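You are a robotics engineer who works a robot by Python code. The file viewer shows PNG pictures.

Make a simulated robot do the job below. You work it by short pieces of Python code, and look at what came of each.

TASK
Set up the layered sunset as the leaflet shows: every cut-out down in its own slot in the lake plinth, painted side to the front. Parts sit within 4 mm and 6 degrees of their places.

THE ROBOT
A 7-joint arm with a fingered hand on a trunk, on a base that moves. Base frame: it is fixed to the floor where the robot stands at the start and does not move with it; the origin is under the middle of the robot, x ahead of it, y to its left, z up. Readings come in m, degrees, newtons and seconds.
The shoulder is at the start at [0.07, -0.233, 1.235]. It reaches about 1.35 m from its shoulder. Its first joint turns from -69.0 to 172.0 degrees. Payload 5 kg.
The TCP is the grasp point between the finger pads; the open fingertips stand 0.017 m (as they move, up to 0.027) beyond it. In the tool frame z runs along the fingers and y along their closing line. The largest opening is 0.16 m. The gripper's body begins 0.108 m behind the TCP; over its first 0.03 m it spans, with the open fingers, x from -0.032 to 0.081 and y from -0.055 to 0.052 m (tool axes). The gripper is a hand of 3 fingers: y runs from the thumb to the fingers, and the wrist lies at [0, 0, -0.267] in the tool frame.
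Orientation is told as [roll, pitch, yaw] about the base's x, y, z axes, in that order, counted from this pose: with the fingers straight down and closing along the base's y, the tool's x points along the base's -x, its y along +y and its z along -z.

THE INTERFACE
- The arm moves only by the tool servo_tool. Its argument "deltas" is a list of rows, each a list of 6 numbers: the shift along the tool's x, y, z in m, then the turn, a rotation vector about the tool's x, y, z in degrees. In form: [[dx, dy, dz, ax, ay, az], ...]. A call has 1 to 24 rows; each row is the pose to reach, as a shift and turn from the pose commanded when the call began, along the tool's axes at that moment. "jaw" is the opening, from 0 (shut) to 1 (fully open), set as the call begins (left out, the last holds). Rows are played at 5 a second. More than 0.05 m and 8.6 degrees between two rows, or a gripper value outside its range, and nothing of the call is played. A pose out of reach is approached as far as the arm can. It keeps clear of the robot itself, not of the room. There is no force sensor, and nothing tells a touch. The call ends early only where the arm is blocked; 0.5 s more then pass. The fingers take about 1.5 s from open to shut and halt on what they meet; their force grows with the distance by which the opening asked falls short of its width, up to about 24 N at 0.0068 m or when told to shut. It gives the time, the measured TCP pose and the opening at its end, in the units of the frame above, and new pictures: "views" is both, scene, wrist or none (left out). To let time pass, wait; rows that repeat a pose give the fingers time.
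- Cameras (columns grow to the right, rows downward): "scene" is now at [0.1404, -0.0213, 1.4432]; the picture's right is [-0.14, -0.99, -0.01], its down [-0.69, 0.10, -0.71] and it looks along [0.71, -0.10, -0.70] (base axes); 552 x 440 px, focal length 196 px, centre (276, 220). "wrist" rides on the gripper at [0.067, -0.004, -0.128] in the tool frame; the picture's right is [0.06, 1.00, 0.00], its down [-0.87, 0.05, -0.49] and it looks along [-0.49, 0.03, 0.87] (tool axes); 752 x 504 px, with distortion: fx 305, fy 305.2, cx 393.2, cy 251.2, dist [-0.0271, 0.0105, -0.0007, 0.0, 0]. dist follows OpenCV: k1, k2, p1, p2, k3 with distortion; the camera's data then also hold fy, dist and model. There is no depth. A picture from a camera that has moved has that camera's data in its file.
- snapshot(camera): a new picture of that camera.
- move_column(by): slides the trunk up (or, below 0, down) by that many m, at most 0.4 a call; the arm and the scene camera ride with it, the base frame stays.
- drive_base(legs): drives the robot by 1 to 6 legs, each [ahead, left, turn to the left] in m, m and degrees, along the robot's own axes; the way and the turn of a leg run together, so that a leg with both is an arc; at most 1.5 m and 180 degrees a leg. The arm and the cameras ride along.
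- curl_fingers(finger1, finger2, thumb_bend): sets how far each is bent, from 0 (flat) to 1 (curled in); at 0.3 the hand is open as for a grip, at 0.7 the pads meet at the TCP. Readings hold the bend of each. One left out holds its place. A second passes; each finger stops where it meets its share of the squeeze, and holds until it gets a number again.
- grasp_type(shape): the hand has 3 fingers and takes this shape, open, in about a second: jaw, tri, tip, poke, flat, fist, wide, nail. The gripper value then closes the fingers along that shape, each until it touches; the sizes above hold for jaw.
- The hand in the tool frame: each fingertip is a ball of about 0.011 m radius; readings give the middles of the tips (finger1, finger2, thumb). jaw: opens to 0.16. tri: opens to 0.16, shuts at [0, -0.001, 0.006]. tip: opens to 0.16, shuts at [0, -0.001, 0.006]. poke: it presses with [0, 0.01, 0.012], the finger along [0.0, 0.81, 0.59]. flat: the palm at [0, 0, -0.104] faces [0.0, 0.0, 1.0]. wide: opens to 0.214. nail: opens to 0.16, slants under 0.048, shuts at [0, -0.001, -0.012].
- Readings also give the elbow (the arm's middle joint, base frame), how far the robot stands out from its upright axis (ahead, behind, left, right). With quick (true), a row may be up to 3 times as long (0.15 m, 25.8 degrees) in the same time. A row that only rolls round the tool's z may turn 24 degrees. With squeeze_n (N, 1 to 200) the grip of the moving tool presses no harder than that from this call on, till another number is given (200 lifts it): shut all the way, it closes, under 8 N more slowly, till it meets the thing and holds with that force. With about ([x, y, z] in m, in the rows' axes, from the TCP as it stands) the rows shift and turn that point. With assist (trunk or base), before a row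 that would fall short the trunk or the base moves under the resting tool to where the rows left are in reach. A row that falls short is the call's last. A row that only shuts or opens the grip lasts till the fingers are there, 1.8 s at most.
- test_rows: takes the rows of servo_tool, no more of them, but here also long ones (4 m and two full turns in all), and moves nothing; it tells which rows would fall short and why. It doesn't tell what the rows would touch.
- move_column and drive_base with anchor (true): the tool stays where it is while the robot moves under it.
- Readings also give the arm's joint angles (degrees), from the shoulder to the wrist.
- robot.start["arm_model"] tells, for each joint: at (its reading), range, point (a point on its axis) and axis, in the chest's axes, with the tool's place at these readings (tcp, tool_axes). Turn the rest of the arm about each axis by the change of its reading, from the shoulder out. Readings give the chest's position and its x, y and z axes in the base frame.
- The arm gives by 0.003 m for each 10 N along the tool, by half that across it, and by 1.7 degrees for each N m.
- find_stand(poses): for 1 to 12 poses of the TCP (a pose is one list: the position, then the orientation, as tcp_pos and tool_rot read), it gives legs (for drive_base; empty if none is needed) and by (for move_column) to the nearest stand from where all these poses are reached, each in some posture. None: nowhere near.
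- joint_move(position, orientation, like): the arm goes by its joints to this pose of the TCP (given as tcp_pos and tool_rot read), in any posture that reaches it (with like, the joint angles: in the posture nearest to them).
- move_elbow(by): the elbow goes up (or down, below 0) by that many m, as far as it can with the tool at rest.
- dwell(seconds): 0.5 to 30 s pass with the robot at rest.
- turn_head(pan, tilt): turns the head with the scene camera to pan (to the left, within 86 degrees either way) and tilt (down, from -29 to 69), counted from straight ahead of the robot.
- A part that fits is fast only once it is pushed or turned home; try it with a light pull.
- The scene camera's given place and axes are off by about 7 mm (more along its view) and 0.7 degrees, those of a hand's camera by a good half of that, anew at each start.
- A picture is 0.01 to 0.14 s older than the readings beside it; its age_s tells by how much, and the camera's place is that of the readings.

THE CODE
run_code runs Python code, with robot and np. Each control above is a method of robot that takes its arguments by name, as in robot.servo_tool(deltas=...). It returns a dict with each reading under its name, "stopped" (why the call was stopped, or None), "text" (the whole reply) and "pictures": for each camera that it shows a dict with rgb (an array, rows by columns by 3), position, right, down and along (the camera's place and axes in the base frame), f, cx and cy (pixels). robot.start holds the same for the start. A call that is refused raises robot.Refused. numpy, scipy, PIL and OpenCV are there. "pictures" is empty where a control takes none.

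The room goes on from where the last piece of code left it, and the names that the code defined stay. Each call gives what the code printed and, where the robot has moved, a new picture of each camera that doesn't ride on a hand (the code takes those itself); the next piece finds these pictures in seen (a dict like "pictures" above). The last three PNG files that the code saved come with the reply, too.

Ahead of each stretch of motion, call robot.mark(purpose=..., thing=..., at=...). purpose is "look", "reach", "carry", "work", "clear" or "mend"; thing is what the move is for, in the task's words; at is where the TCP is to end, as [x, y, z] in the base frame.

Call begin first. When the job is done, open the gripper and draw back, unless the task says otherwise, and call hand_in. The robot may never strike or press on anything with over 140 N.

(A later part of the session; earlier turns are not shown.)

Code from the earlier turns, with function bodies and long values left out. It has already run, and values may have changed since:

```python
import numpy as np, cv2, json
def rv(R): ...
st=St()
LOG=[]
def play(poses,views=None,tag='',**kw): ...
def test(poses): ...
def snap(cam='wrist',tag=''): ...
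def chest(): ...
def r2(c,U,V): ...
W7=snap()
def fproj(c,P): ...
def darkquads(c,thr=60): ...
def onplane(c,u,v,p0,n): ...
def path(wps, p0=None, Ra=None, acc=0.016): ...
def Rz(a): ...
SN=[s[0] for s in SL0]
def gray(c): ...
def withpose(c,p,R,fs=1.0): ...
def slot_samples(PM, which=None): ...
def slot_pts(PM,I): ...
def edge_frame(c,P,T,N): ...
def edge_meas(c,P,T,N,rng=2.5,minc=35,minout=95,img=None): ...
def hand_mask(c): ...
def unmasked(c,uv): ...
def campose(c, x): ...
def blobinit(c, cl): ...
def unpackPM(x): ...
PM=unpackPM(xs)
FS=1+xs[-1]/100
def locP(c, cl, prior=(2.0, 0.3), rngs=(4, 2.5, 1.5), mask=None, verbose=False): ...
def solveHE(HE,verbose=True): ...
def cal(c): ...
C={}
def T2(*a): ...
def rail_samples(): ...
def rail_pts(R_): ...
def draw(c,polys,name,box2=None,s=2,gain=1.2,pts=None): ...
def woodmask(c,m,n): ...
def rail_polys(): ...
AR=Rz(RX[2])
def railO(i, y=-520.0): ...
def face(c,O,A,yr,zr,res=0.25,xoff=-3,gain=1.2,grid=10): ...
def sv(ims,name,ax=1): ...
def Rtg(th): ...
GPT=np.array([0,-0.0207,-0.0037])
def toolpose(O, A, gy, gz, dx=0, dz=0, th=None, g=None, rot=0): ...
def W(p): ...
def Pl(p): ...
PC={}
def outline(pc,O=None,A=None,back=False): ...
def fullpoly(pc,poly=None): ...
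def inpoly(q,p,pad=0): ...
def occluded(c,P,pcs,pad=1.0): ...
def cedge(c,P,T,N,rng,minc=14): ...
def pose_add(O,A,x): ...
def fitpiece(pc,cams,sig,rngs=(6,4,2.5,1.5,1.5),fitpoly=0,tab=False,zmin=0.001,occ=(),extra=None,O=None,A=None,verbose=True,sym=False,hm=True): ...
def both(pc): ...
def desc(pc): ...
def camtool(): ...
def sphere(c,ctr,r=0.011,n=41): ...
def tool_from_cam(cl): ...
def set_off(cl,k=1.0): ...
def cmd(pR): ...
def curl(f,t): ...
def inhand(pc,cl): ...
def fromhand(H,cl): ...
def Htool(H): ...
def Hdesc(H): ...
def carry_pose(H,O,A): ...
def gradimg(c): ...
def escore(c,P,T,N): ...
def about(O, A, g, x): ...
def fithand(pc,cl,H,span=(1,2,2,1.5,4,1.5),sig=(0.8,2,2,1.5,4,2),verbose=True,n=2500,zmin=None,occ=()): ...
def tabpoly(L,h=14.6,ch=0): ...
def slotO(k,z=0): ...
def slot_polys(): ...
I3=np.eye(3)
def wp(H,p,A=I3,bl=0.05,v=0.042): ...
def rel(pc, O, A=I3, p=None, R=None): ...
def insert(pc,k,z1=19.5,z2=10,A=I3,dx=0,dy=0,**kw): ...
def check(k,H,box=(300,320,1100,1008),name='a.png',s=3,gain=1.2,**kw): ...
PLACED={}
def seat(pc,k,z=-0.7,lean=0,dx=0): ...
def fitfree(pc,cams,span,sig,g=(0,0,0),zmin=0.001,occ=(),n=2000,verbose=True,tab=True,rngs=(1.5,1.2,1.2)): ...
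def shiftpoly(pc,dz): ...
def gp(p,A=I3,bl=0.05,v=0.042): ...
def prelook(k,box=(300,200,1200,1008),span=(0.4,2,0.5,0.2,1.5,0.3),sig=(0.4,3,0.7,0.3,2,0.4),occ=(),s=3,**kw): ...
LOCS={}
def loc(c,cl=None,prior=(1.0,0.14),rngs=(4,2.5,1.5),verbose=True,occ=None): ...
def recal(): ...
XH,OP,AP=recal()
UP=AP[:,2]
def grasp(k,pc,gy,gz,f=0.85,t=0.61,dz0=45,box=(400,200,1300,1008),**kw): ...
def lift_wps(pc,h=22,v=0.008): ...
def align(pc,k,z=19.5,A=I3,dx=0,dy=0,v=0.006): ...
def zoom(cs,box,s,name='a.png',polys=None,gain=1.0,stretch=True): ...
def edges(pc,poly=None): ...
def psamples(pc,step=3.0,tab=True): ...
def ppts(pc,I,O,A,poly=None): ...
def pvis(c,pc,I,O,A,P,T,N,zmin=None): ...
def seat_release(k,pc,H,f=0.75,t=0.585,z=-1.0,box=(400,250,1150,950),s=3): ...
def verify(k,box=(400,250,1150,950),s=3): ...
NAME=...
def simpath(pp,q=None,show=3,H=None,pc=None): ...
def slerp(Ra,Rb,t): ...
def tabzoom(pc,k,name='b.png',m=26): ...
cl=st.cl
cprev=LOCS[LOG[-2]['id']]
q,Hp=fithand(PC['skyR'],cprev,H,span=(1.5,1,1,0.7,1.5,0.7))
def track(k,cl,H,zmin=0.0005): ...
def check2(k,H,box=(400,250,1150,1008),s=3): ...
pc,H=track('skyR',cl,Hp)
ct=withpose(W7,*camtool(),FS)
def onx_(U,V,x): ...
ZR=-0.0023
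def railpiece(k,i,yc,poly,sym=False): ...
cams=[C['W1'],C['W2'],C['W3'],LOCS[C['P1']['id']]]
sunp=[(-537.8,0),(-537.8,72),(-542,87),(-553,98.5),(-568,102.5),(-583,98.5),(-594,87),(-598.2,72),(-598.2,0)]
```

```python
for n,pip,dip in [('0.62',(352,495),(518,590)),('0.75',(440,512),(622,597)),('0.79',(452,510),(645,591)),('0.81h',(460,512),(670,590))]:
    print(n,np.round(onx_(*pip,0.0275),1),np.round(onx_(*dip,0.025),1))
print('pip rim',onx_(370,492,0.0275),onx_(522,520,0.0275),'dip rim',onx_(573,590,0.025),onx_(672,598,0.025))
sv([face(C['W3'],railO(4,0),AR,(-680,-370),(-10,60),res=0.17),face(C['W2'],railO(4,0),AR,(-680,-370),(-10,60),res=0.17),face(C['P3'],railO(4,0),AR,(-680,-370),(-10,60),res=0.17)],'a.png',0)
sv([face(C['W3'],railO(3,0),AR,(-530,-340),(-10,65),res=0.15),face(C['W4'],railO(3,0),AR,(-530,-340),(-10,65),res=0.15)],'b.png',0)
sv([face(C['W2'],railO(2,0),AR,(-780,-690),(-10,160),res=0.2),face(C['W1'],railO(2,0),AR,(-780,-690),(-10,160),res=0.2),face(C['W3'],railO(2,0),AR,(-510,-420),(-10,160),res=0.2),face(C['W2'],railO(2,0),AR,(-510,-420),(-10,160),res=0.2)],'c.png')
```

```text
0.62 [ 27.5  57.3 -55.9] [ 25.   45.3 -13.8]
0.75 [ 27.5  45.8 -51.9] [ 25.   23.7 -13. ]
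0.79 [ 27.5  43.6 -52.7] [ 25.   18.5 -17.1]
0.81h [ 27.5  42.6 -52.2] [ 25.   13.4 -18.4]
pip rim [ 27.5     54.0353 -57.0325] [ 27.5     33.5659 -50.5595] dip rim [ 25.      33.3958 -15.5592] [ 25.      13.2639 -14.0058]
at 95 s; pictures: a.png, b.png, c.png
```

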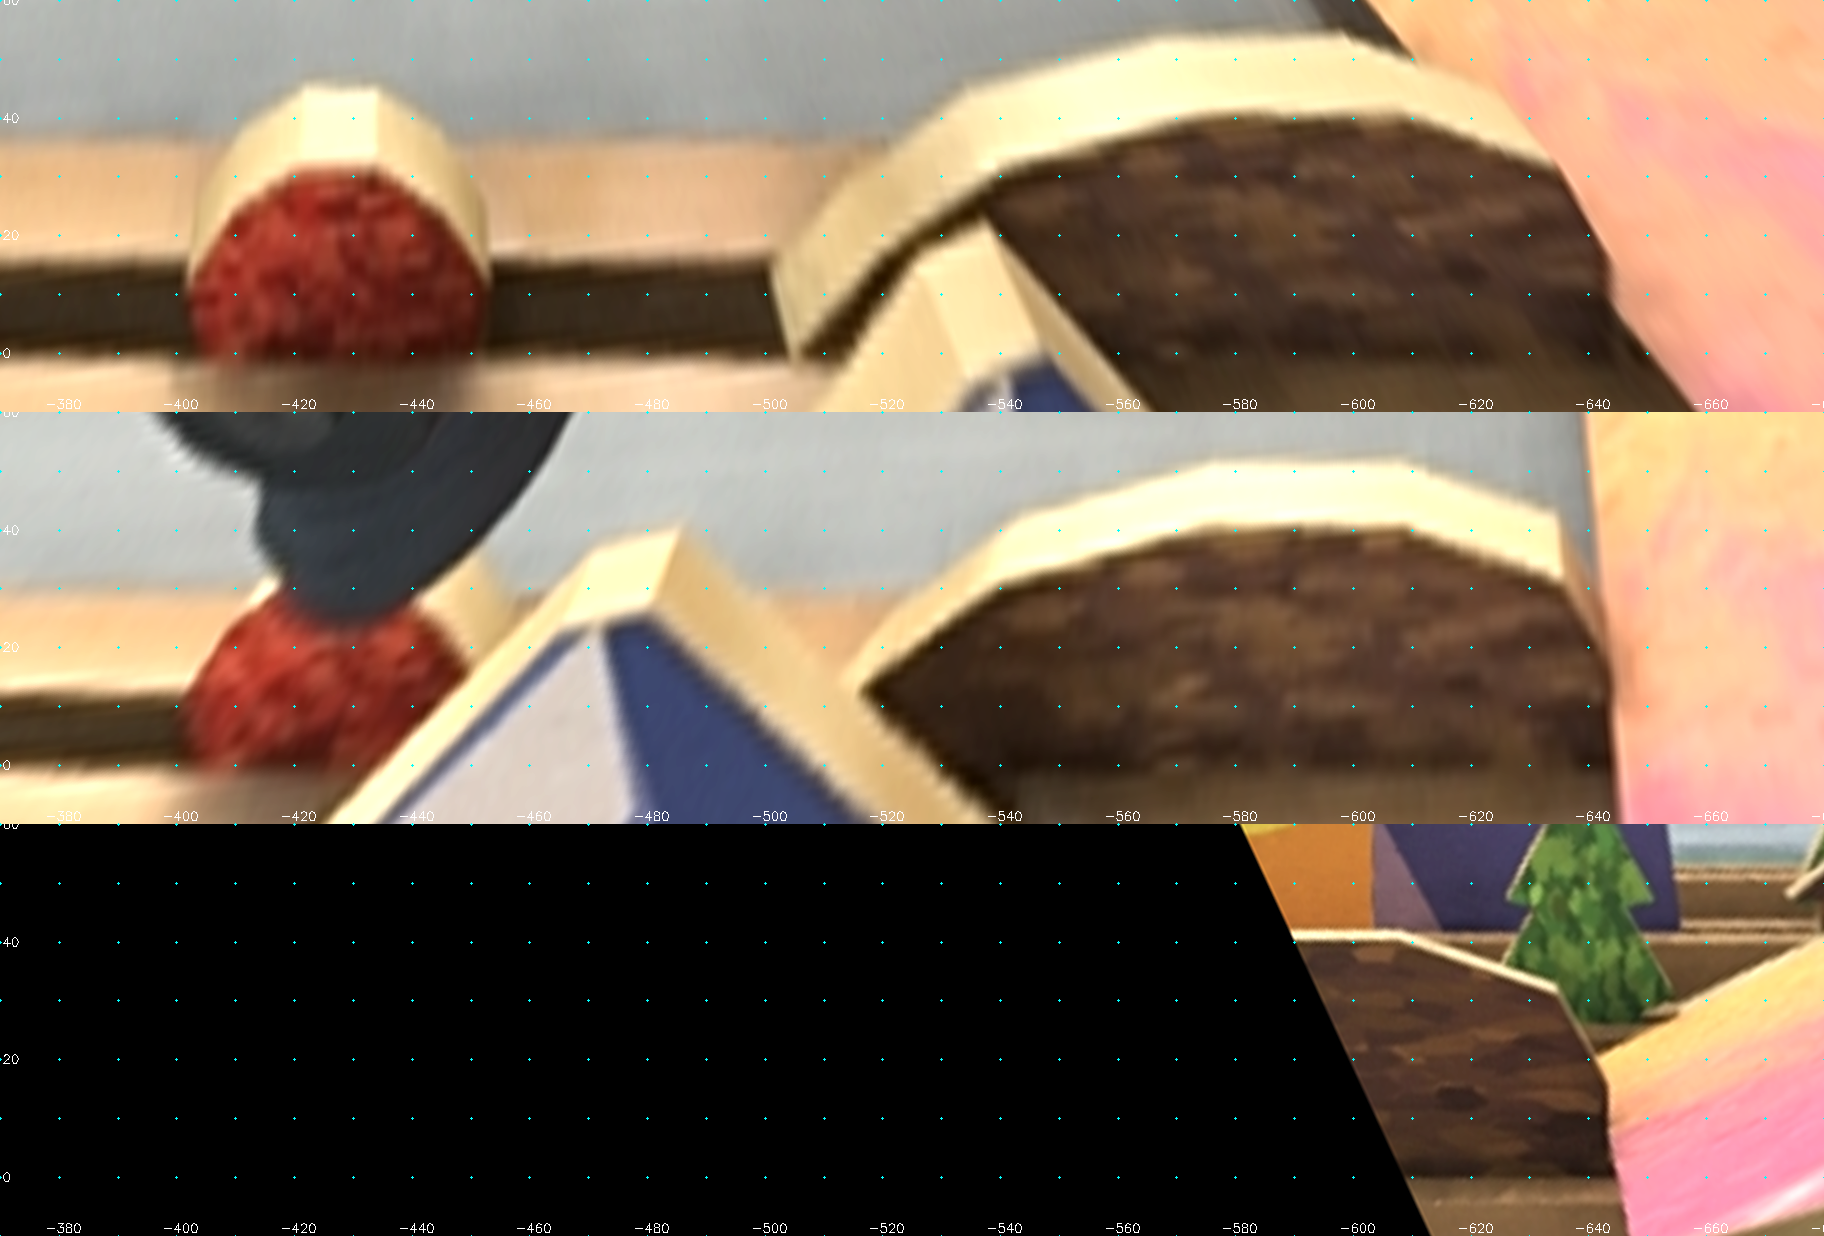

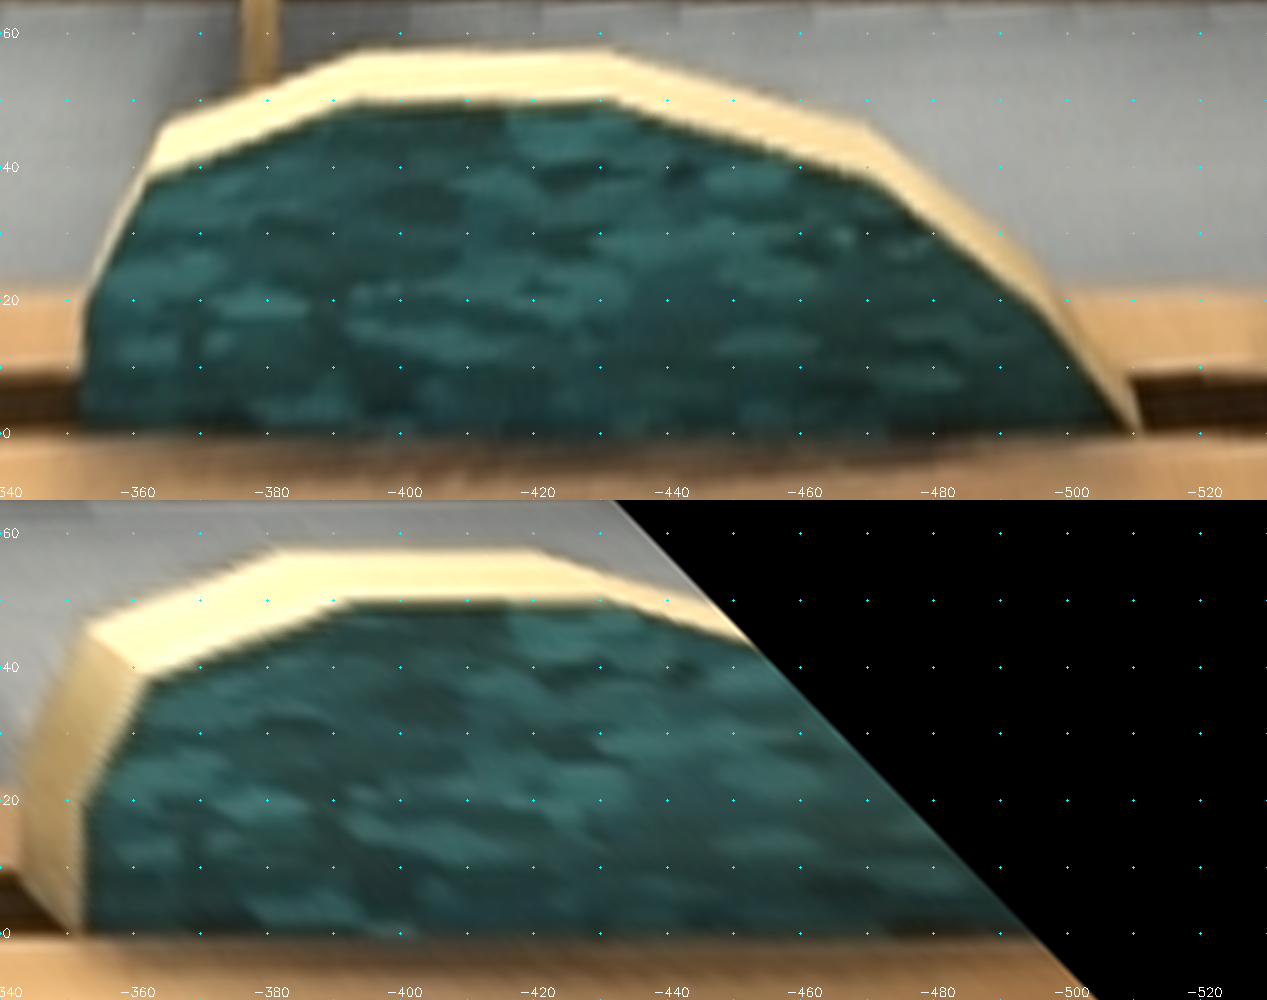

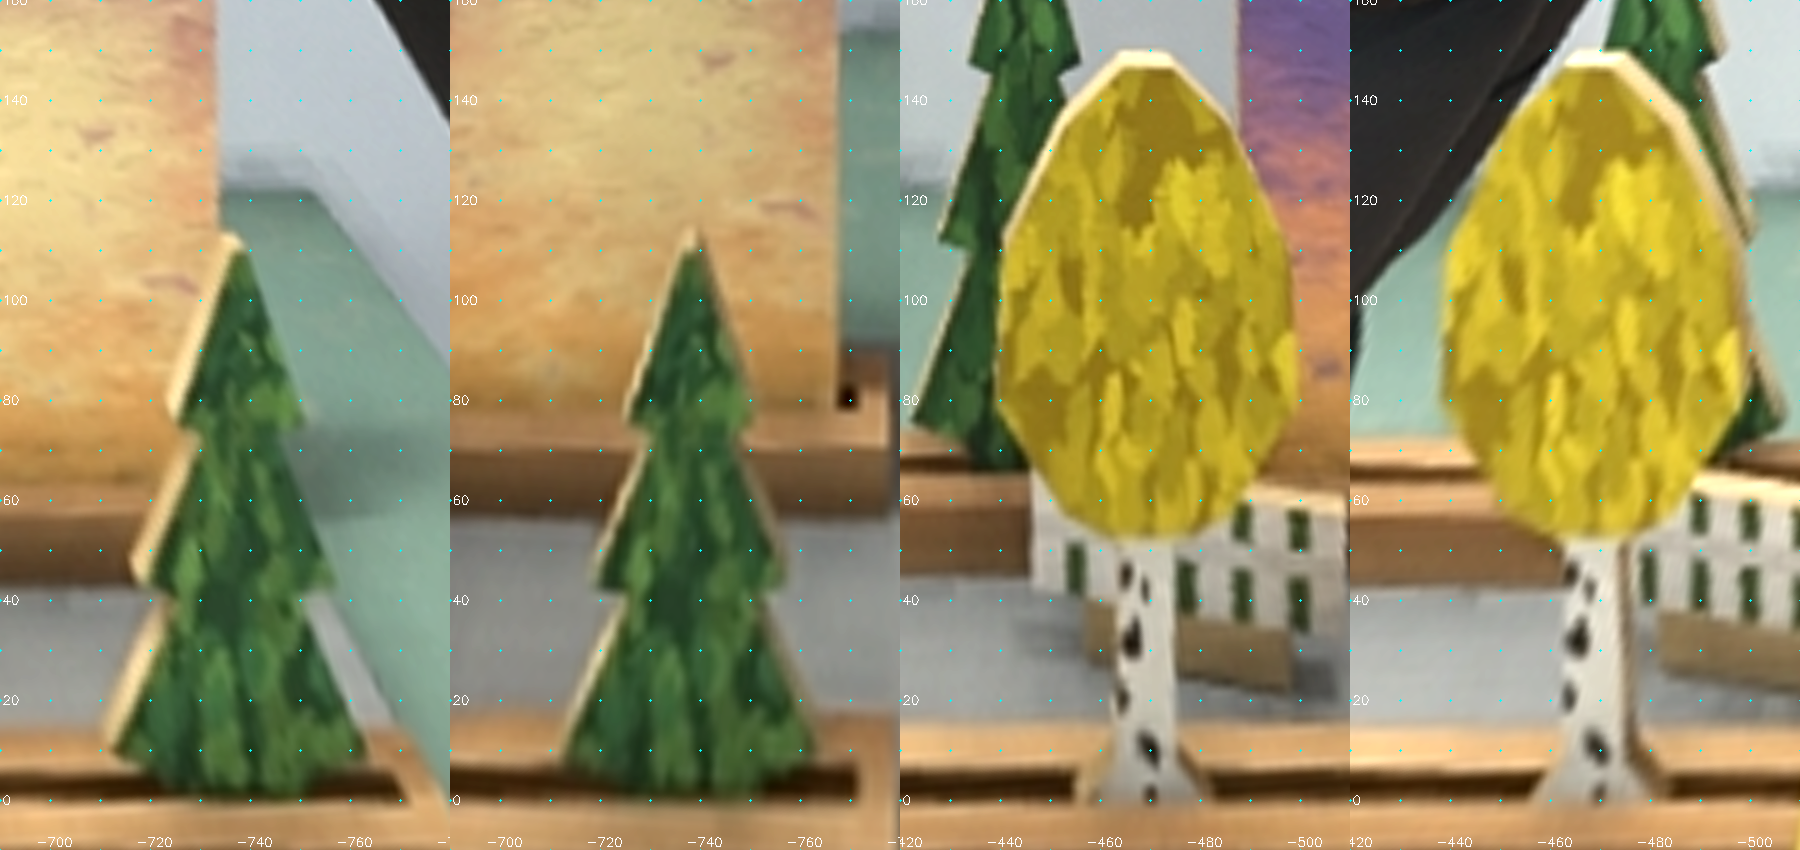

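```python
def symp(half,yc): return [(yc+y,z) for y,z in half]+[(yc-y,z) for y,z in half[::-1]]
railpiece('sun',3,-567.6,symp([(30,0),(30,72.5),(26,87.5),(15,98.5),(4,102.6)],-567.6))
railpiece('hillL',3,-432.3,[(-352.3,0),(-352.7,18.5),(-362,37.5),(-393.5,49.5),(-432,49.7),(-471.5,37.5),(-496,18),(-512,0)])
railpiece('hillR',4,-573.5,[(-503.5,0),(-519,14.5),(-540,30.5),(-575,40.3),(-608,40.3),(-635.5,31),(-643.5,15),(-643.5,0)])
railpiece('bushR',4,-427.5,symp([(22.5,0),(25.5,10),(19,23),(6,31)],-427.5))
railpiece('bushG',5,-696.5,symp([(23,0),(28,12.5),(20,27),(7,36)],-696.5))
railpiece('firM',2,-738,symp([(13,0),(25.5,8.5),(14.5,42),(19,44),(9.5,74),(13,76),(1.3,110)],-738))
railpiece('firT',1,-447,symp([(15,0),(29.5,13),(17,58),(22.5,61),(9.5,104),(14,107),(1.5,156)],-447))
railpiece('firS',3,-644.8,symp([(11,0),(21.5,6),(12,27),(16,28.5),(7.5,48.5),(11,50),(1,75)],-644.8))
railpiece('birch',2,-468.8,symp([(15,0),(6,8.5),(5.5,52.3),(18,58.5),(30,80),(28.5,110),(17,135.5),(5,146.5)],-468.8))
LOCA=[LOCS[i] for i in sorted(LOCS)]
print([(c['id'],np.round(c['position']*1000).tolist()) for c in LOCA])
sv([face(C['W2'],railO(5,0),AR,(-560,-480),(-10,50),res=0.15),face(C['W1'],railO(5,0),AR,(-560,-480),(-10,50),res=0.15),face(C['P4'],railO(4,0),AR,(-750,-670),(-10,50),res=0.15)],'a.png')
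sv([face(C['W2'],railO(3,0),AR,(-780,-680),(-10,80),res=0.17),face(C['W1'],railO(3,0),AR,(-780,-680),(-10,80),res=0.17),face(C['P1'],railO(3,0),AR,(-780,-680),(-10,80),res=0.17,xoff=3)],'b.png')
print('fence',T2('W2',611,359,'W3',868,379),T2('W2',611,391,'W3',864,415),T2('W3',756,398,'W5',1426,598))
print('boat top',T2('W3',599,403,'W1',77,389,'W5',1499,622))
```

```text
[(1, [-206.0, -953.0, 364.0]), (3, [-186.0, -772.0, 364.0]), (5, [-192.0, -616.0, 299.0]), (6, [-151.0, -437.0, 276.0]), (7, [-129.0, -95.0, 251.0]), (8, [-114.0, 35.0, 271.0]), (11, [34.0, -179.0, 312.0]), (13, [142.0, -634.0, 303.0]), (14, [151.0, -633.0, 250.0]), (15, [151.0, -632.0, 250.0]), (16, [152.0, -632.0, 295.0]), (17, [42.0, 49.0, 280.0]), (18, [43.0, 50.0, 263.0]), (19, [49.0, 49.0, 257.0]), (20, [50.0, 49.0, 254.0]), (21, [164.0, -777.0, 327.0]), (22, [164.0, -777.0, 278.0]), (23, [42.0, -76.0, 298.0]), (24, [37.0, -71.0, 293.0]), (25, [36.0, -73.0, 282.0]), (26, [38.0, -71.0, 271.0]), (27, [-293.0, -624.0, 101.0]), (28, [-230.0, -635.0, 95.0]), (29, [-229.0, -634.0, 95.0]), (30, [-244.0, -639.0, 169.0]), (31, [22.0, -173.0, 268.0]), (32, [20.0, -165.0, 263.0]), (33, [19.0, -161.0, 252.0]), (34, [21.0, -163.0, 242.0])]
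fence (array([ 168.6, -520.4,   23.4]), np.float64(0.1)) (array([ 155.5, -520.1,    4.2]), np.float64(0.1)) (array([ 176.3, -449. ,   -3. ]), np.float64(0.1))
boat top (array([  95.2, -361.9,   58. ]), np.float64(0.6))
at 95 s; pictures: a.png, b.png
```

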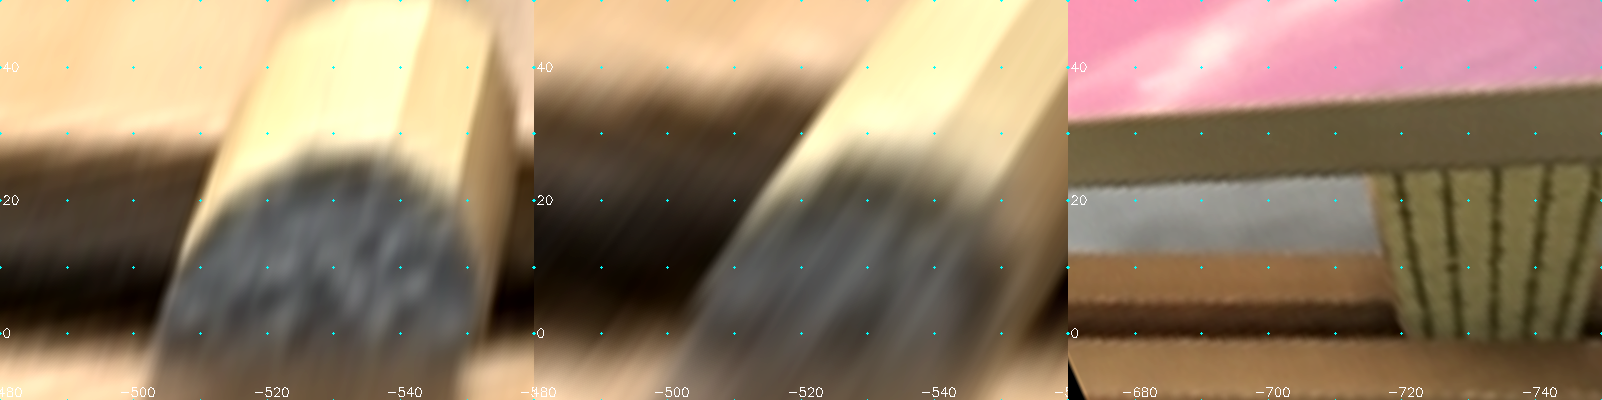

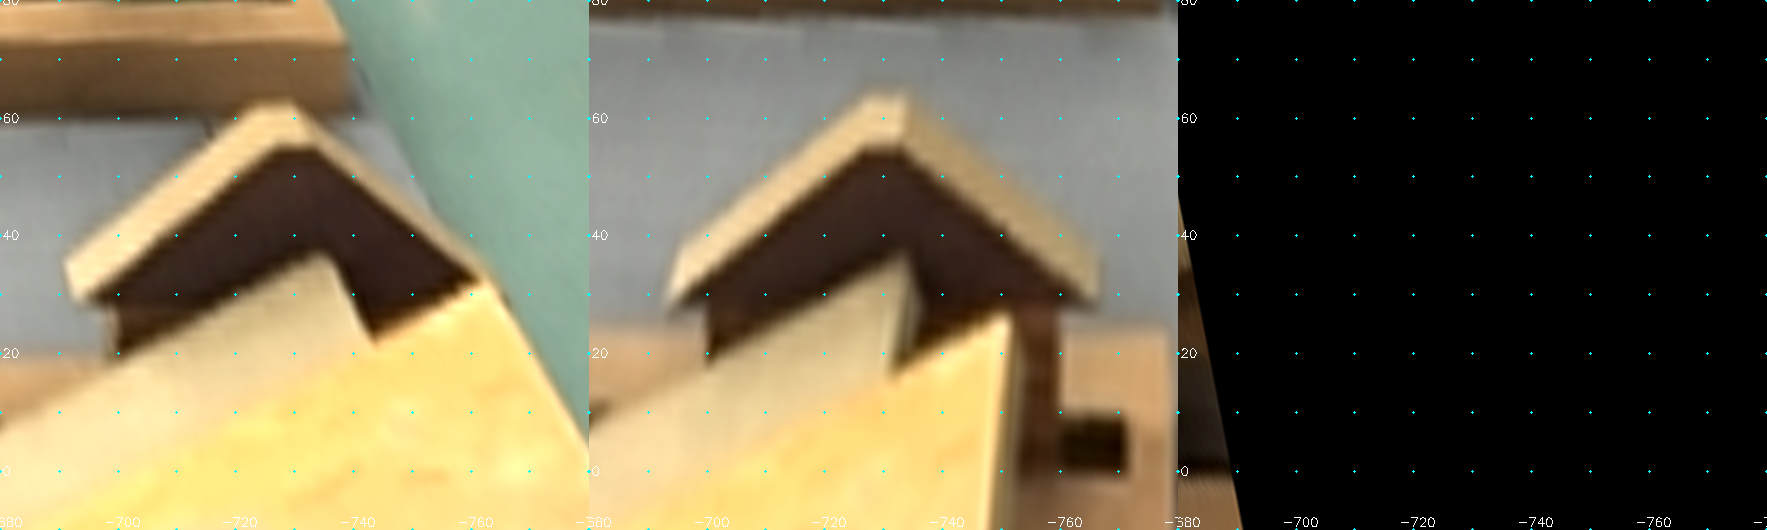

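```python
railpiece('rock',5,-527,symp([(23,0),(22,10),(15,20),(5,25)],-527))
railpiece('reed',4,-733.5,symp([(12.5,0),(18,30),(8,38)],-733.5))
railpiece('cabin',3,-730,symp([(30,0),(30,28),(37.5,28),(3,55)],-730))
PC['fence']=dict(poly=[(35,0),(35,28),(-35,28),(-35,0)],L=48,O=np.array([.172,-.485,-.003]),A=Rz(-11))
PC['boat']=dict(poly=[(22,0),(28,10),(21,10),(2,62),(-2,62),(-21,10),(-28,10),(-22,0)],L=28,O=np.array([.095,-.365,-.003]),A=Rz(75))
PC['mtR']=dict(poly=[(65,0),(60,29),(-11,92),(-20,92),(-65,30),(-65,0)],L=52,O=np.array([-.0806,-.4931,-.002]),A=Rz(9))
PC['maple']=dict(poly=symp([(13.5,0),(6,8),(5,32),(20,40),(27,54),(23,73),(5,91)],0),L=20,O=np.array([.176,-.579,-.016]),A=Rz(-7)@np.array([[0,-1,0],[0,0,-1],[1,0,0.]]))
for k in ('hillL','hillR','firM','firT','firS','birch','bushR','sun'):
    cams=[C['W1'],C['W2'],C['W3'],C['W4'],C['P3'],C['P4']]+[LOCS[i] for i in (13,16,21,22)]
    sym=k not in('hillL','hillR');print(k)
    occ=[v for kk,v in PC.items() if kk!=k and kk!='skyR']
    PC[k]=fitpiece(PC[k],[c for c in cams if c['id']<27],[0.3,1 if sym else 0.1,0.05,0.1,1.5,0.3],fitpoly=1.0,rngs=(2.5,2,1.5,1.5),occ=occ,sym=sym);print(desc(PC[k]),np.array(PC[k]['poly']).round(1).tolist())
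PC['mtR']=fitfree(PC['mtR'],[C['W1'],C['W2'],C['W3']],(2,2,2,0.2,0.5,2),(3,3,3,0.2,0.5,3),zmin=None)
PC['mtR']=fitpiece(PC['mtR'],[C['W1'],C['W2'],C['W3']],[2,2,2,0.1,0.3,2],fitpoly=1.0,rngs=(2.5,2,1.5,1.5),tab=True,zmin=None);print(desc(PC['mtR']),np.array(PC['mtR']['poly']).round(1).tolist())
draw(C['W2'],[(outline(v),(0,255,0)) for k,v in PC.items() if k[:3]!='sky'],'a.png',(300,100,1100,860),s=4)
draw(C['W3'],[(outline(v),(0,255,0)) for k,v in PC.items() if k[:3]!='sky'],'b.png',(520,100,1260,980),s=4)
```

```text
hillL
fit n [52, 45, 109, 83, 38, 44, 0, 0] med 0.13 inl 0.97 x [ 0.05  0.01  0.01 -0.   -0.1  -0.01] sd [0.12 0.1  0.05 0.1  0.2  0.05]
O [  42.3 -432.3   -3.4] rot [-0.  -0.1  0.3] [[80.3, 0.0], [80.0, 21.2], [70.6, 40.6], [39.1, 52.5], [0.6, 52.4], [-38.9, 40.6], [-64.0, 20.5], [-80.2, 0.0]]
hillR
fit n [45, 99, 99, 0, 16, 9, 97, 82] med 0.11 inl 0.98 x [-0.04 -0.01 -0.    0.01  0.52  0.01] sd [0.11 0.1  0.05 0.1  0.19 0.05]
O [ -42.  -574.    -3.4] rot [0.01 0.52 0.32] [[69.6, 0.0], [55.3, 17.1], [32.9, 33.0], [-1.6, 42.5], [-35.0, 42.4], [-61.8, 33.2], [-71.1, 17.2], [-69.8, 0.0]]
firM
fit n [13, 102, 13, 0, 0, 0, 103, 102] med 0.17 inl 0.83 x [-0.25  0.2  -0.01  0.01 -0.08 -0.31] sd [0.11 0.12 0.05 0.08 0.1  0.17]
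O [ 128.6 -737.3   -3.4] rot [ 0.01 -0.08  0.  ] [[13.1, 0.0], [25.9, 10.5], [12.4, 43.4], [19.3, 46.0], [7.4, 75.6], [12.9, 78.1], [1.3, 112.3], [-1.3, 112.3], [-12.9, 78.1], [-7.4, 75.6], [-19.3, 46.0], [-12.4, 43.4], [-25.9, 10.5], [-13.1, 0.0]]
firT
fit n [0, 8, 45, 25, 62, 51, 134, 118] med 0.18 inl 0.9 x [-0.38 -0.24  0.02  0.01 -1.46 -0.08] sd [0.12 0.24 0.05 0.09 0.06 0.16]
O [ 211.8 -446.3   -3.4] rot [ 0.01 -1.46  0.23] [[15.1, 0.0], [29.4, 15.5], [16.2, 60.5], [22.6, 63.6], [9.0, 107.4], [14.8, 110.9], [2.1, 158.5], [-2.1, 158.5], [-14.8, 110.9], [-9.0, 107.4], [-22.6, 63.6], [-16.2, 60.5], [-29.4, 15.5], [-15.1, 0.0]]
firS
fit n [63, 51, 0, 0, 73, 54, 56, 68] med 0.2 inl 0.78 x [-0.16 -0.13 -0.01  0.04 -0.34  0.17] sd [0.11 0.08 0.05 0.08 0.15 0.17]
O [  43.2 -644.9   -3.4] rot [ 0.04 -0.34  0.48] [[10.9, 0.0], [21.5, 8.5], [10.3, 28.4], [16.4, 30.6], [6.2, 50.5], [11.0, 52.4], [0.1, 76.9], [-0.1, 76.9], [-11.0, 52.4], [-6.2, 50.5], [-16.4, 30.6], [-10.3, 28.4], [-21.5, 8.5], [-10.9, 0.0]]
birch
fit n [0, 83, 108, 107, 0, 0, 52, 31] med 0.14 inl 0.9 x [-0.29 -0.17  0.01 -0.01 -1.21 -0.04] sd [0.13 0.13 0.05 0.07 0.07 0.14]
O [ 127.1 -468.5   -3.4] rot [-0.   -1.21  0.28] [[14.8, 0.0], [6.0, 10.6], [5.4, 54.4], [16.6, 61.0], [30.0, 82.8], [28.7, 112.5], [17.4, 138.0], [4.9, 150.6], [-4.9, 150.6], [-17.4, 138.0], [-28.7, 112.5], [-30.0, 82.8], [-16.6, 61.0], [-5.4, 54.4], [-6.0, 10.6], [-14.8, 0.0]]
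bushR
fit n [41, 10, 48, 5, 48, 48, 0, 0] med 0.11 inl 0.92 x [ 0.06  0.35  0.01 -0.   -0.25  0.19] sd [0.14 0.1  0.05 0.1  0.28 0.16]
O [ -42.7 -427.6   -3.4] rot [-0.   -0.25  0.5 ] [[22.1, 0.0], [25.9, 13.3], [18.4, 25.9], [6.3, 34.2], [-6.3, 34.2], [-18.4, 25.9], [-25.9, 13.3], [-22.1, 0.0]]
sun
fit n [2, 110, 89, 0, 104, 115, 0, 0] med 0.13 inl 0.93 x [ 0.26  0.06  0.01 -0.06 -0.28  0.2 ] sd [0.16 0.08 0.05 0.07 0.1  0.12]
O [  43.2 -567.5   -3.4] rot [-0.06 -0.28  0.51] [[30.0, 0.0], [29.9, 75.5], [26.2, 90.4], [15.1, 101.5], [4.1, 105.6], [-4.1, 105.6], [-15.1, 101.5], [-26.2, 90.4], [-29.9, 75.5], [-30.0, 0.0]]
fit n [96, 191, 146] med 0.18 inl 0.9 x [-0.1  -0.16  0.23 -0.12  0.01 -0.1 ] sd [0.08 0.1  0.13 0.1  0.07 0.06]
coarse [ 0.8  1.4 -0.  -0.1  0.1  0.4] 5.8 O [ -80.1 -491.8   -1.8] rot [-0.18  0.09  9.27]
fit n [98, 187, 146] med 0.13 inl 0.96 x [ 0.16 -0.19 -0.85  0.01 -0.09  0.04] sd [0.09 0.37 0.26 0.09 0.09 0.05]
O [ -79.9 -491.9   -2.6] rot [-0.17 -0.    9.32] [[65.9, 0.0], [60.0, 30.1], [-10.2, 92.2], [-20.2, 91.7], [-65.7, 30.2], [-65.6, 0.0]]
at 95 s; pictures: a.png, b.png
```

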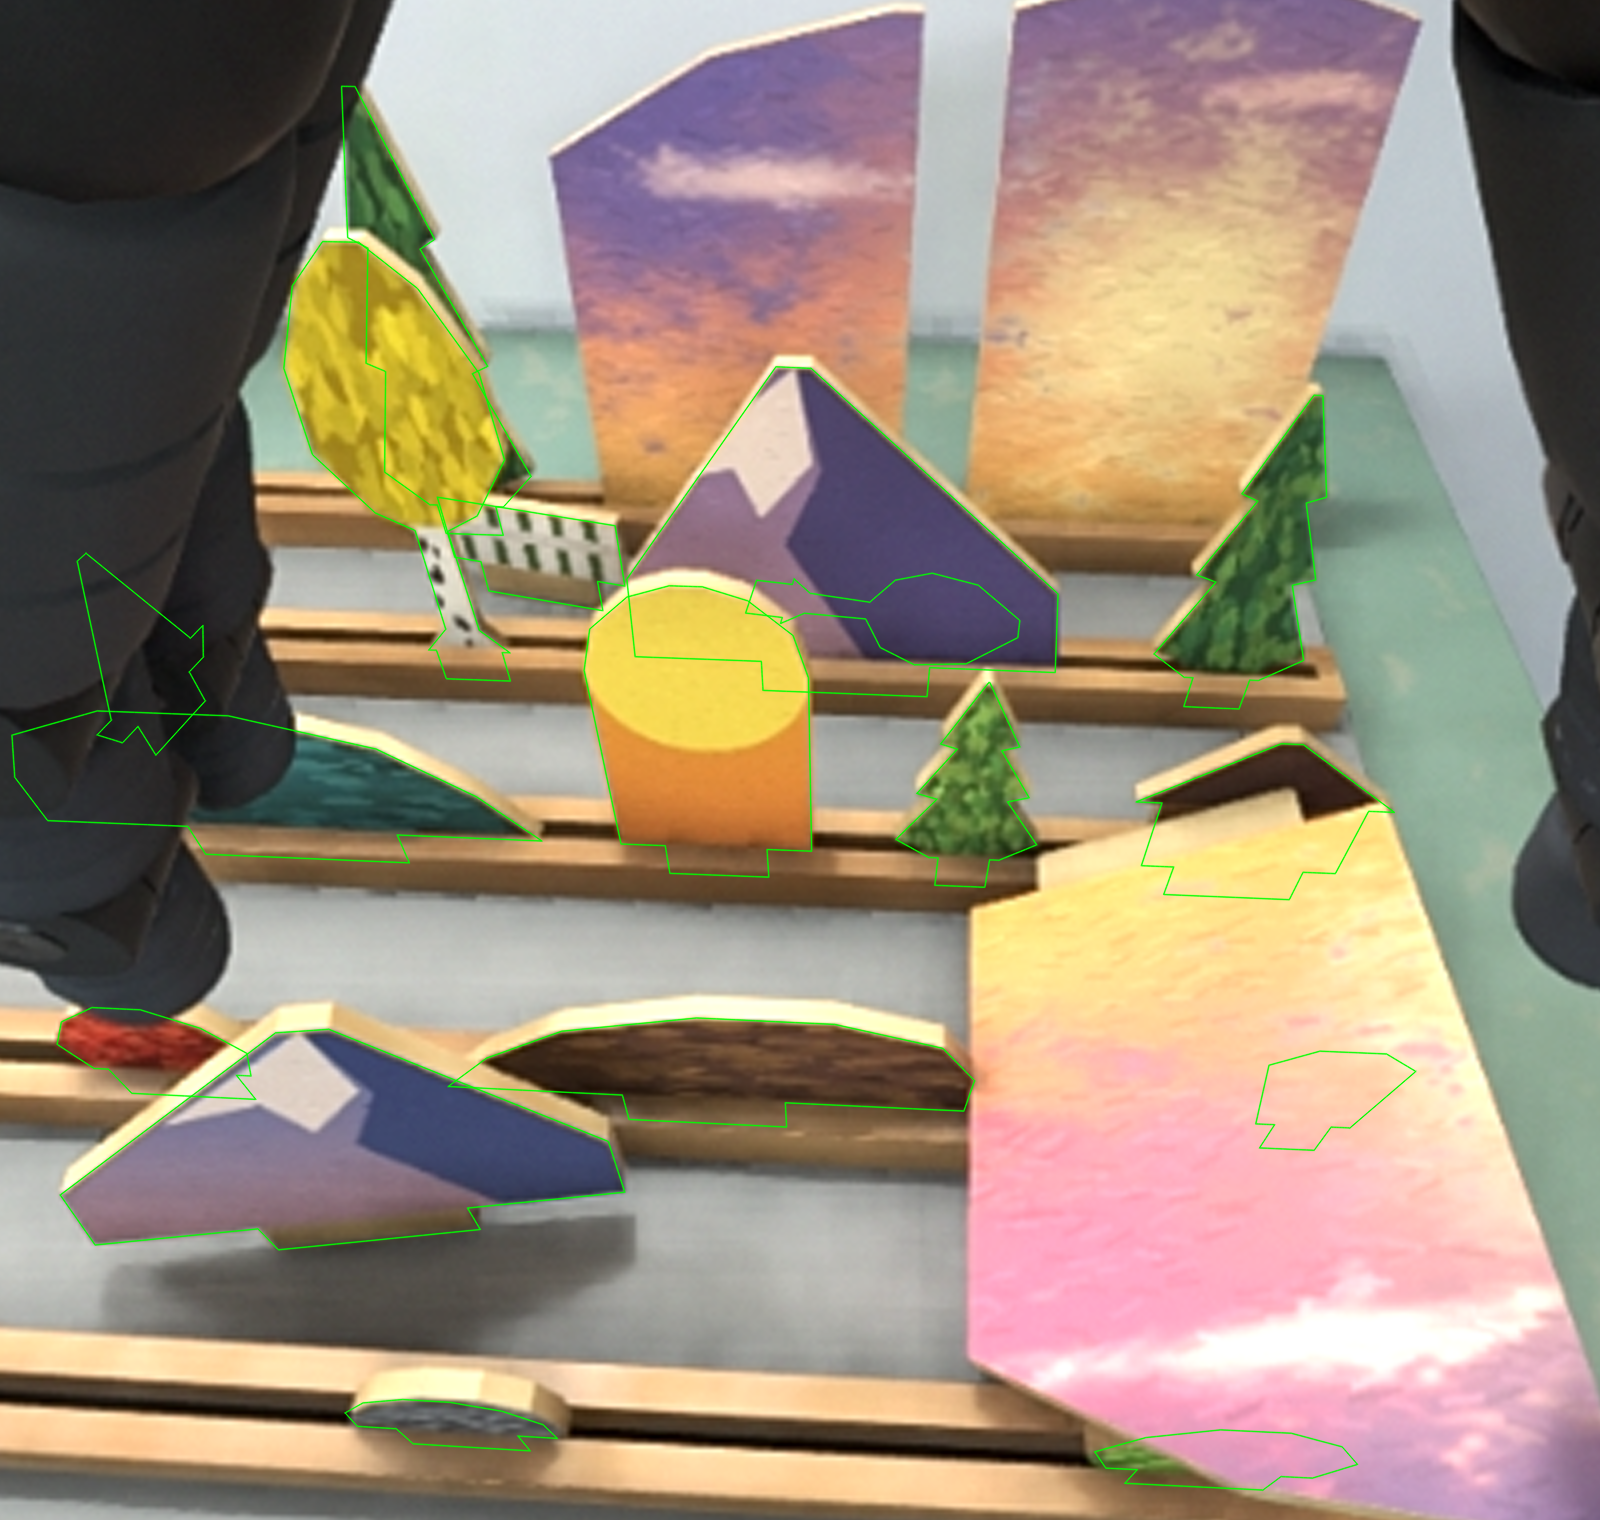

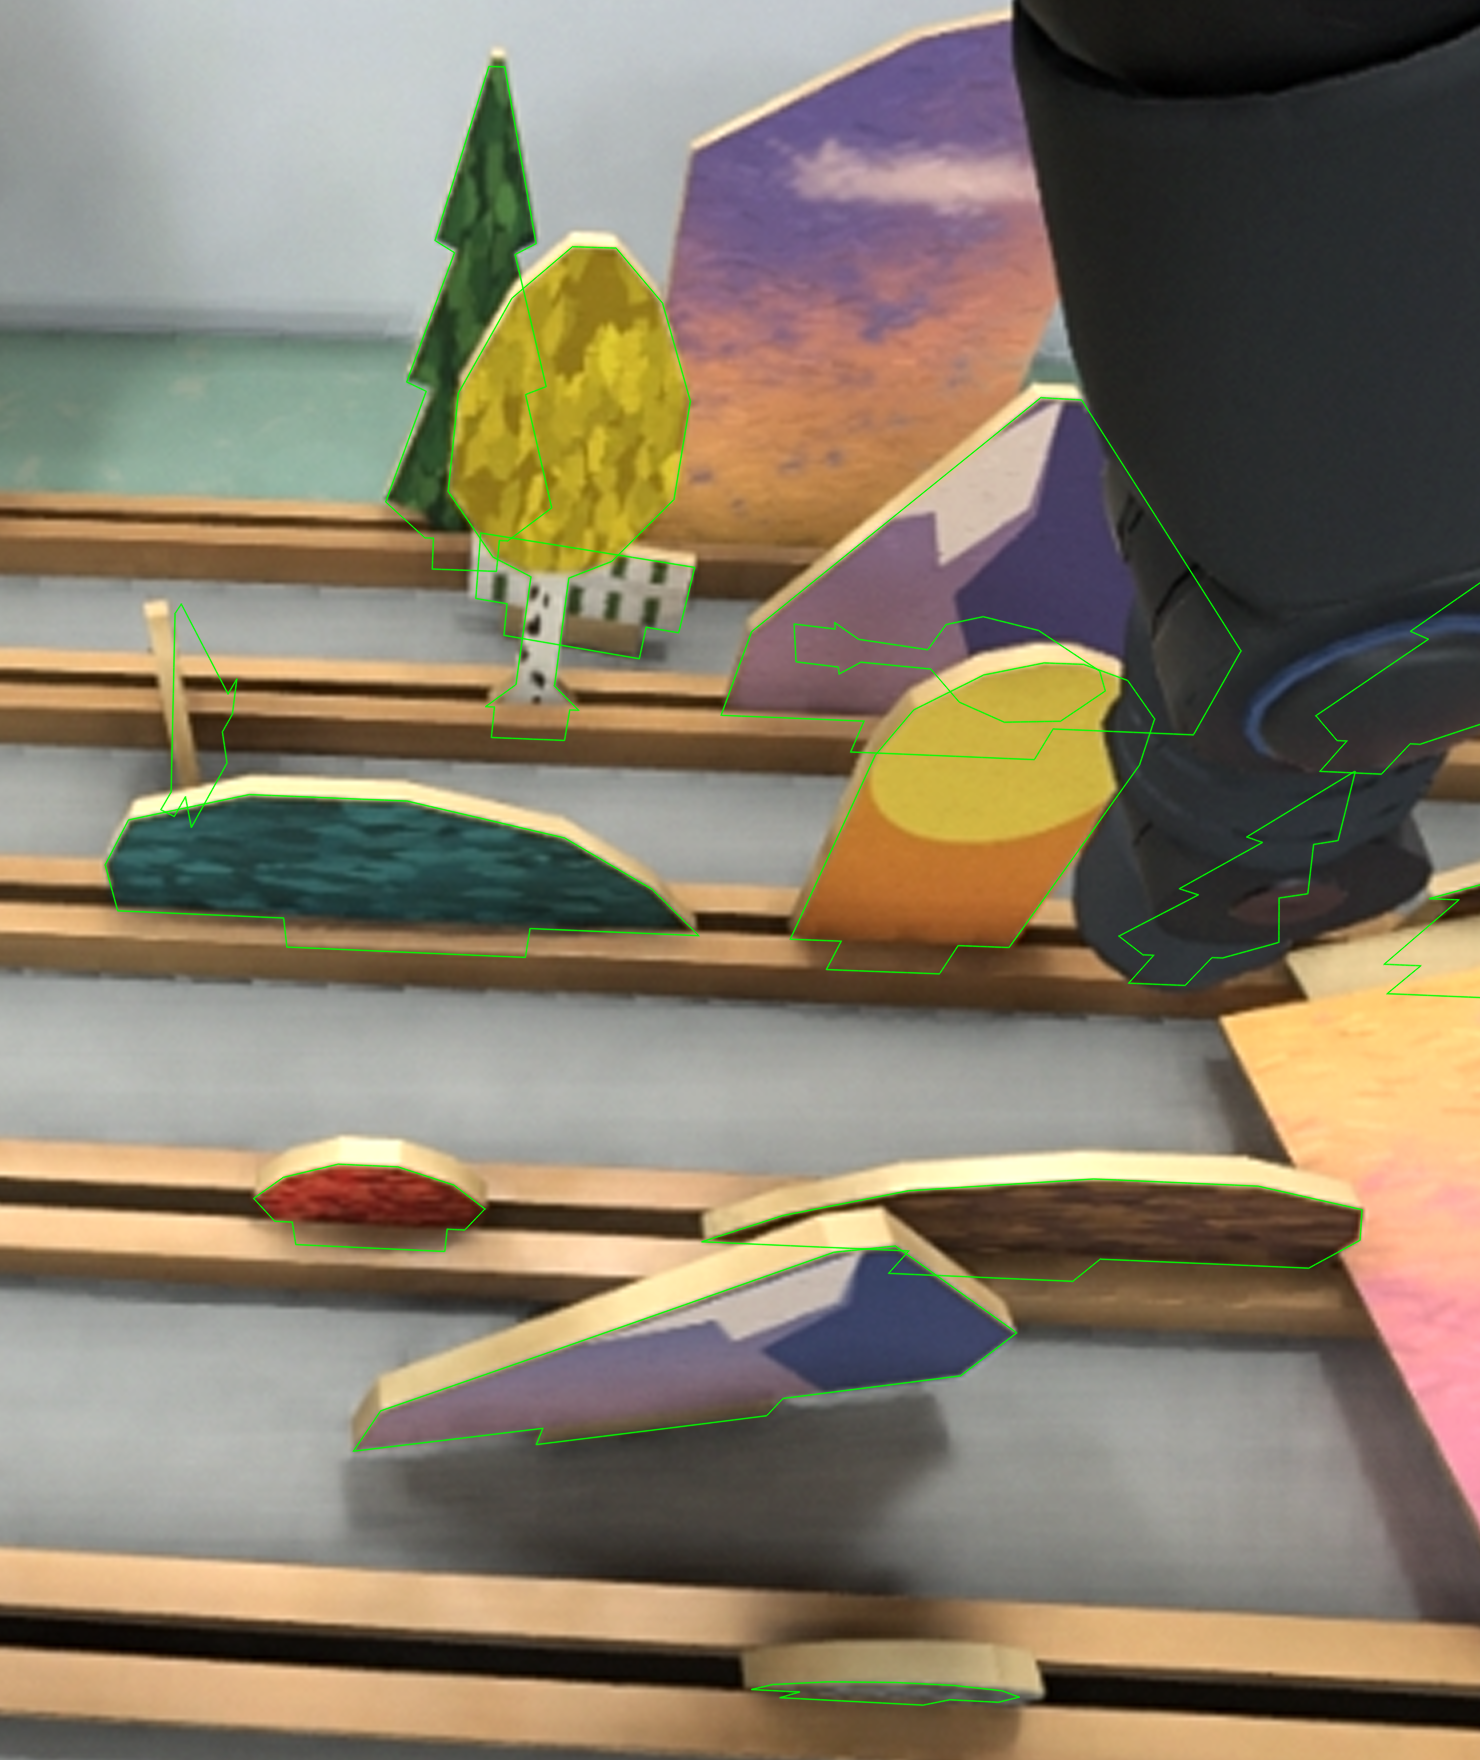

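```python
def chain(x,pts):
    out=[]
    for a,b in zip(pts[:-1],pts[1:]):
        a=np.array(a,float);b=np.array(b,float);n=int(np.ceil(np.linalg.norm(b[:2]-a[:2])/7))
        out+=[np.r_[x,a+(b-a)*t] for t in np.arange(n)/n]
    return out
def handmodel(F,T):
    S=chain(15,F)+chain(-15,F)+chain(0,T)
    for y in (-35,-12,12,35):
        for x in (-13,13): S+=[[x,y,-126,22],[x,y,-150,22]]
    S+=[[66,0,-138,20],[45,0,-140,20],[0,0,-200,45],[0,0,-267,50]]
    return np.array(S,float)
HOPEN=handmodel([(0,-1,10.5),(23.7,-13,10.5),(45.8,-52,12.5),(42,-112,15)],[(-40,4.6,10.5),(-49,-19,11),(-66.5,-58,13),(-50,-112,16)])
HSHUT=handmodel([(-11,-11,10.5),(14,-18.4,10.5),(42.6,-52,12.5),(42,-112,15)],[(-32,6,10.5),(-48,-17,11),(-61,-55,13),(-48,-112,16)])
def pdist(pc,P):
    q=(P/1000-pc['O'])@pc['A']*1000;pa=fullpoly(dict(pc,h=16.5));a=pa[None];d=np.roll(pa,-1,0)[None]-a;p=q[:,1:]
    t=np.clip(((p[:,None]-a)*d).sum(2)/((d*d).sum(2)+1e-12),0,1);d2=np.linalg.norm(p[:,None]-a-d*t[...,None],axis=2).min(1);d2[inpoly(pa,p)]=0
    return np.hypot(np.maximum(np.abs(q[:,0])-3,0),d2)
def bdist(P,lo,hi): return np.linalg.norm(np.maximum(np.maximum(np.array(lo)-P,P-np.array(hi)),0),axis=1)
def world(skip=()): return {k:(PLACED[k] if k in PLACED else PC[k]) for k in PC if k not in skip}
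def clear(P,r,obs,fixed=True):
    best=(1e9,'')
    for k,pc in obs.items():
        if np.min(np.linalg.norm(P-pc['O']*1000,axis=1)-r)>260: continue
        d=(pdist(pc,P)-r).min()
        if d<best[0]: best=(d,k)
    if fixed:
        B=[('plinth',[-130,-190,-22],[130,190,0]),('table',[-205,-900,-60],[420,400,-19.5]),('shelf',[176,-230,121],[420,260,141]),('leaflet',[190,-190,141],[420,230,400]),('top shelf',[155,-900,665],[420,280,1000])]
        B+=[('rail%d'%i,[railO(i)[0]*1000-13,-782,-20],[railO(i)[0]*1000+13,-258,-1]) for i in range(1,6)]
        for k,lo,hi in B:
            d=(bdist(P,lo,hi)-r).min()
            if d<best[0]: best=(d,k)
    return best
def handpts(p,R,M): return (M[:,:3]/1000@R.T+p-OP)@AP*1000,M[:,3]
def pathclear(pp,M,skip=(),H=None,k=None,first=True):
    obs=world(tuple(skip)+((k,) if k else ()));out=[];out2=[];prev=(st.p,st.R) if first else pp[0]
    if H is not None:
        Ot,At=Htool(H);pa=fullpoly(dict(PC[k],h=16.5));q=np.concatenate([np.linspace(pa[i],pa[(i+1)%len(pa)],max(2,int(np.linalg.norm(pa[i]-pa[(i+1)%len(pa)])/5))) for i in range(len(pa))]);q=np.c_[np.zeros(len(q)),q]/1000@At.T+Ot
    for i,(p1,R1) in enumerate(pp):
        b=(1e9,'');b2=(1e9,'')
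        for t in (0.25,0.5,0.75,1):
            p=prev[0]+(p1-prev[0])*t;R=slerp(prev[1],R1,t);b=min(b,clear(*handpts(p,R,M),obs))
            if H is not None: b2=min(b2,clear((q@R.T+p-OP)@AP*1000,np.full(len(q),3.),obs))
        prev=(p1,R1);out.append(b);out2.append(b2)
    print('hand ',' '.join('%d:%.0f%s'%(i,b[0],b[1]) for i,b in enumerate(out) if b[0]<25))
    if H is not None: print('piece',' '.join('%d:%.0f%s'%(i,b[0],b[1]) for i,b in enumerate(out2) if b[0]<25))
TH=24.0;GPT=np.array([0,-0.0217,-0.0035])
GRIP=dict(sun=(0,77),mtL=(10,85),mtR=(-12,64),hillL=(10,27),hillR=(-10,23),firT=(0,72),firM=(0,50),birch=(0,115),boat=(0,20),firS=(0,20),cabin=(0,28),bushG=(0,19),rock=(0,16),reed=(0,22),fence=(0,17),bushR=(0,18))
gone=[]
for k in ['sun','mtL','mtR','hillL','hillR','birch','firT','firM','boat','firS','cabin','bushG','rock','reed','fence','bushR']:
    gone.append(k);obs={kk:(dict(v,O=slotO(kk),A=I3) if kk in gone or kk in PLACED else v) for kk,v in PC.items() if kk!=k}
    a=clear(*handpts(*toolpose(PC[k]['O'],PC[k]['A'],*GRIP[k]),HOPEN),obs);b=clear(*handpts(*toolpose(slotO(k),I3,*GRIP[k]),HOPEN),obs);b2=clear(*handpts(*toolpose(slotO(k),I3,*GRIP[k]),HSHUT),obs)
    print(k,'pick %.1f %s'%a,'| place open %.1f %s'%b,'shut %.1f %s'%b2)
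```

```text
sun pick 30.1 hillR | place open 5.2 skyM shut 7.5 skyM
mtL pick 29.0 firS | place open 5.2 skyL shut 7.5 skyL
mtR pick 17.5 rock | place open 5.2 skyR shut 7.5 skyR
hillL pick -3.3 bushR | place open 5.2 mtL shut 7.5 mtL
hillR pick 0.5 rail4 | place open 1.4 plinth shut 7.5 mtR
birch pick 51.3 firT | place open 53.6 mtR shut 58.3 mtR
firT pick 21.8 fence | place open 20.9 hillL shut 21.9 hillL
firM pick -3.1 cabin | place open 6.5 hillL shut 12.0 hillL
boat pick 1.7 rail2 | place open -1.6 plinth shut 5.0 plinth
firS pick -2.3 rail3 | place open -1.6 plinth shut 5.0 plinth
cabin pick -6.7 reed | place open 6.4 plinth shut 13.0 plinth
bushG pick -3.2 rail5 | place open -2.6 plinth shut 4.0 plinth
rock pick -4.3 rail5 | place open -5.6 plinth shut 1.0 plinth
reed pick -0.9 rail4 | place open 0.4 plinth shut 7.0 plinth
fence pick -5.9 rail2 | place open -4.6 plinth shut 2.0 plinth
bushR pick -2.9 rail4 | place open -3.6 plinth shut 3.0 plinth
at 95 s; pictures: none, as the robot has not moved
```

```python
def reach(k,ups=(45,70),via=(),dz=50,M=None,execute=True,gy=None,gz=None,**kw):
    pc=PC[k];gy=GRIP[k][0] if gy is None else gy;gz=GRIP[k][1] if gz is None else gz
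    pre=toolpose(pc['O'],pc['A'],gy,gz,dz=dz,**kw)
    w=[(st.p+UP*ups[0]/1000,st.R,0,0.016),(st.p+UP*ups[1]/1000,st.R,0.025,0.03)] if ups else []
    for v in via:
        w.append((toolpose(np.array(v[:3])/1000,I3,0,0,**kw)[0],slerp(st.R,pre[1],v[3] if len(v)>3 else 1),0.08,0.042))
    hi=toolpose(pc['O'],pc['A'],gy,gz,dz=dz+25,**kw)
    pp=path(w+[(hi[0],hi[1],0.03,0.042),(pre[0],pre[1],0,0.02)])
    pathclear(pp,HOPEN if M is None else M);print(len(pp),test(pp[::-2][::-1])[:150] if not execute else '')
    if execute:
        robot.mark(purpose='reach',thing=NAME[k],at=[float(x) for x in toolpose(pc['O'],pc['A'],gy,gz,**kw)[0]]);play(pp)
    return pp
pp=reach('sun',ups=(50,70),via=[(50,-300,200)],execute=False)
```

```text
hand  0:2skyR 1:4skyR 2:5skyR 3:6skyR 4:16skyR 16:20sun 17:10sun
18 every row is in reach
fingertips at the last pose, as now bent (base frame): [[0.7, -0.372, 0.99], [0.697, -0.343, 0.99], [0.739, -0.353, 1.002]]
at 95 s; pictures: scene
```

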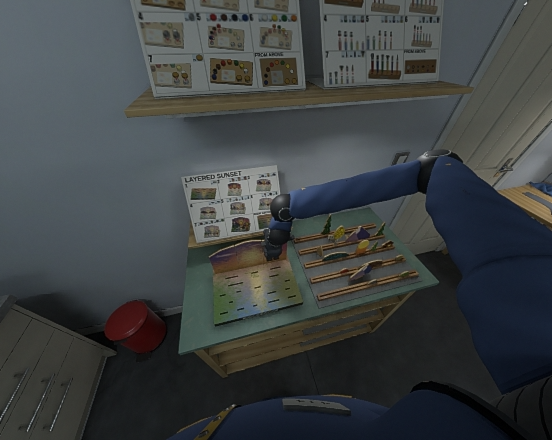

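```python
pp=reach('sun',ups=(50,70),via=[(50,-300,200)])
def others(k): return [v for kk,v in world((k,)).items()]
pc=prelook('sun',box=(0,200,1504,1008),s=2,occ=others('sun'))
draw(st.cl,rail_polys()+both(pc)+[(outline(v),(0,255,255)) for v in others('sun') if v['O'][1]<-0.3],'a.png',(0,100,1504,1008),s=2)
```

```text
hand  0:2skyR 1:4skyR 2:5skyR 3:6skyR 4:16skyR 16:20sun 17:10sun
18 
t 99.8 p [ 0.6988 -0.358   0.9887] err mm [-0.1 -0.  -1.7] deg [-0.11 -0.05  0.08] w 0.0303
loc n 10 210 med 0.112 x [-0.07  0.53  0.92 -0.1   0.09  0.04]
fit n [80] med 0.07 inl 0.95 x [-0.27 -0.21 -0.07 -0.14  0.19 -0.11] sd [0.36 0.23 0.44 0.18 0.23 0.26]
coarse [ 0.2  0.7 -0.1  0.1 -0.2  0.1] 4.76 O [  43.2 -567.    -3.5] rot [-0.07 -0.29  0.5 ]
at 100 s; pictures: scene, a.png
```

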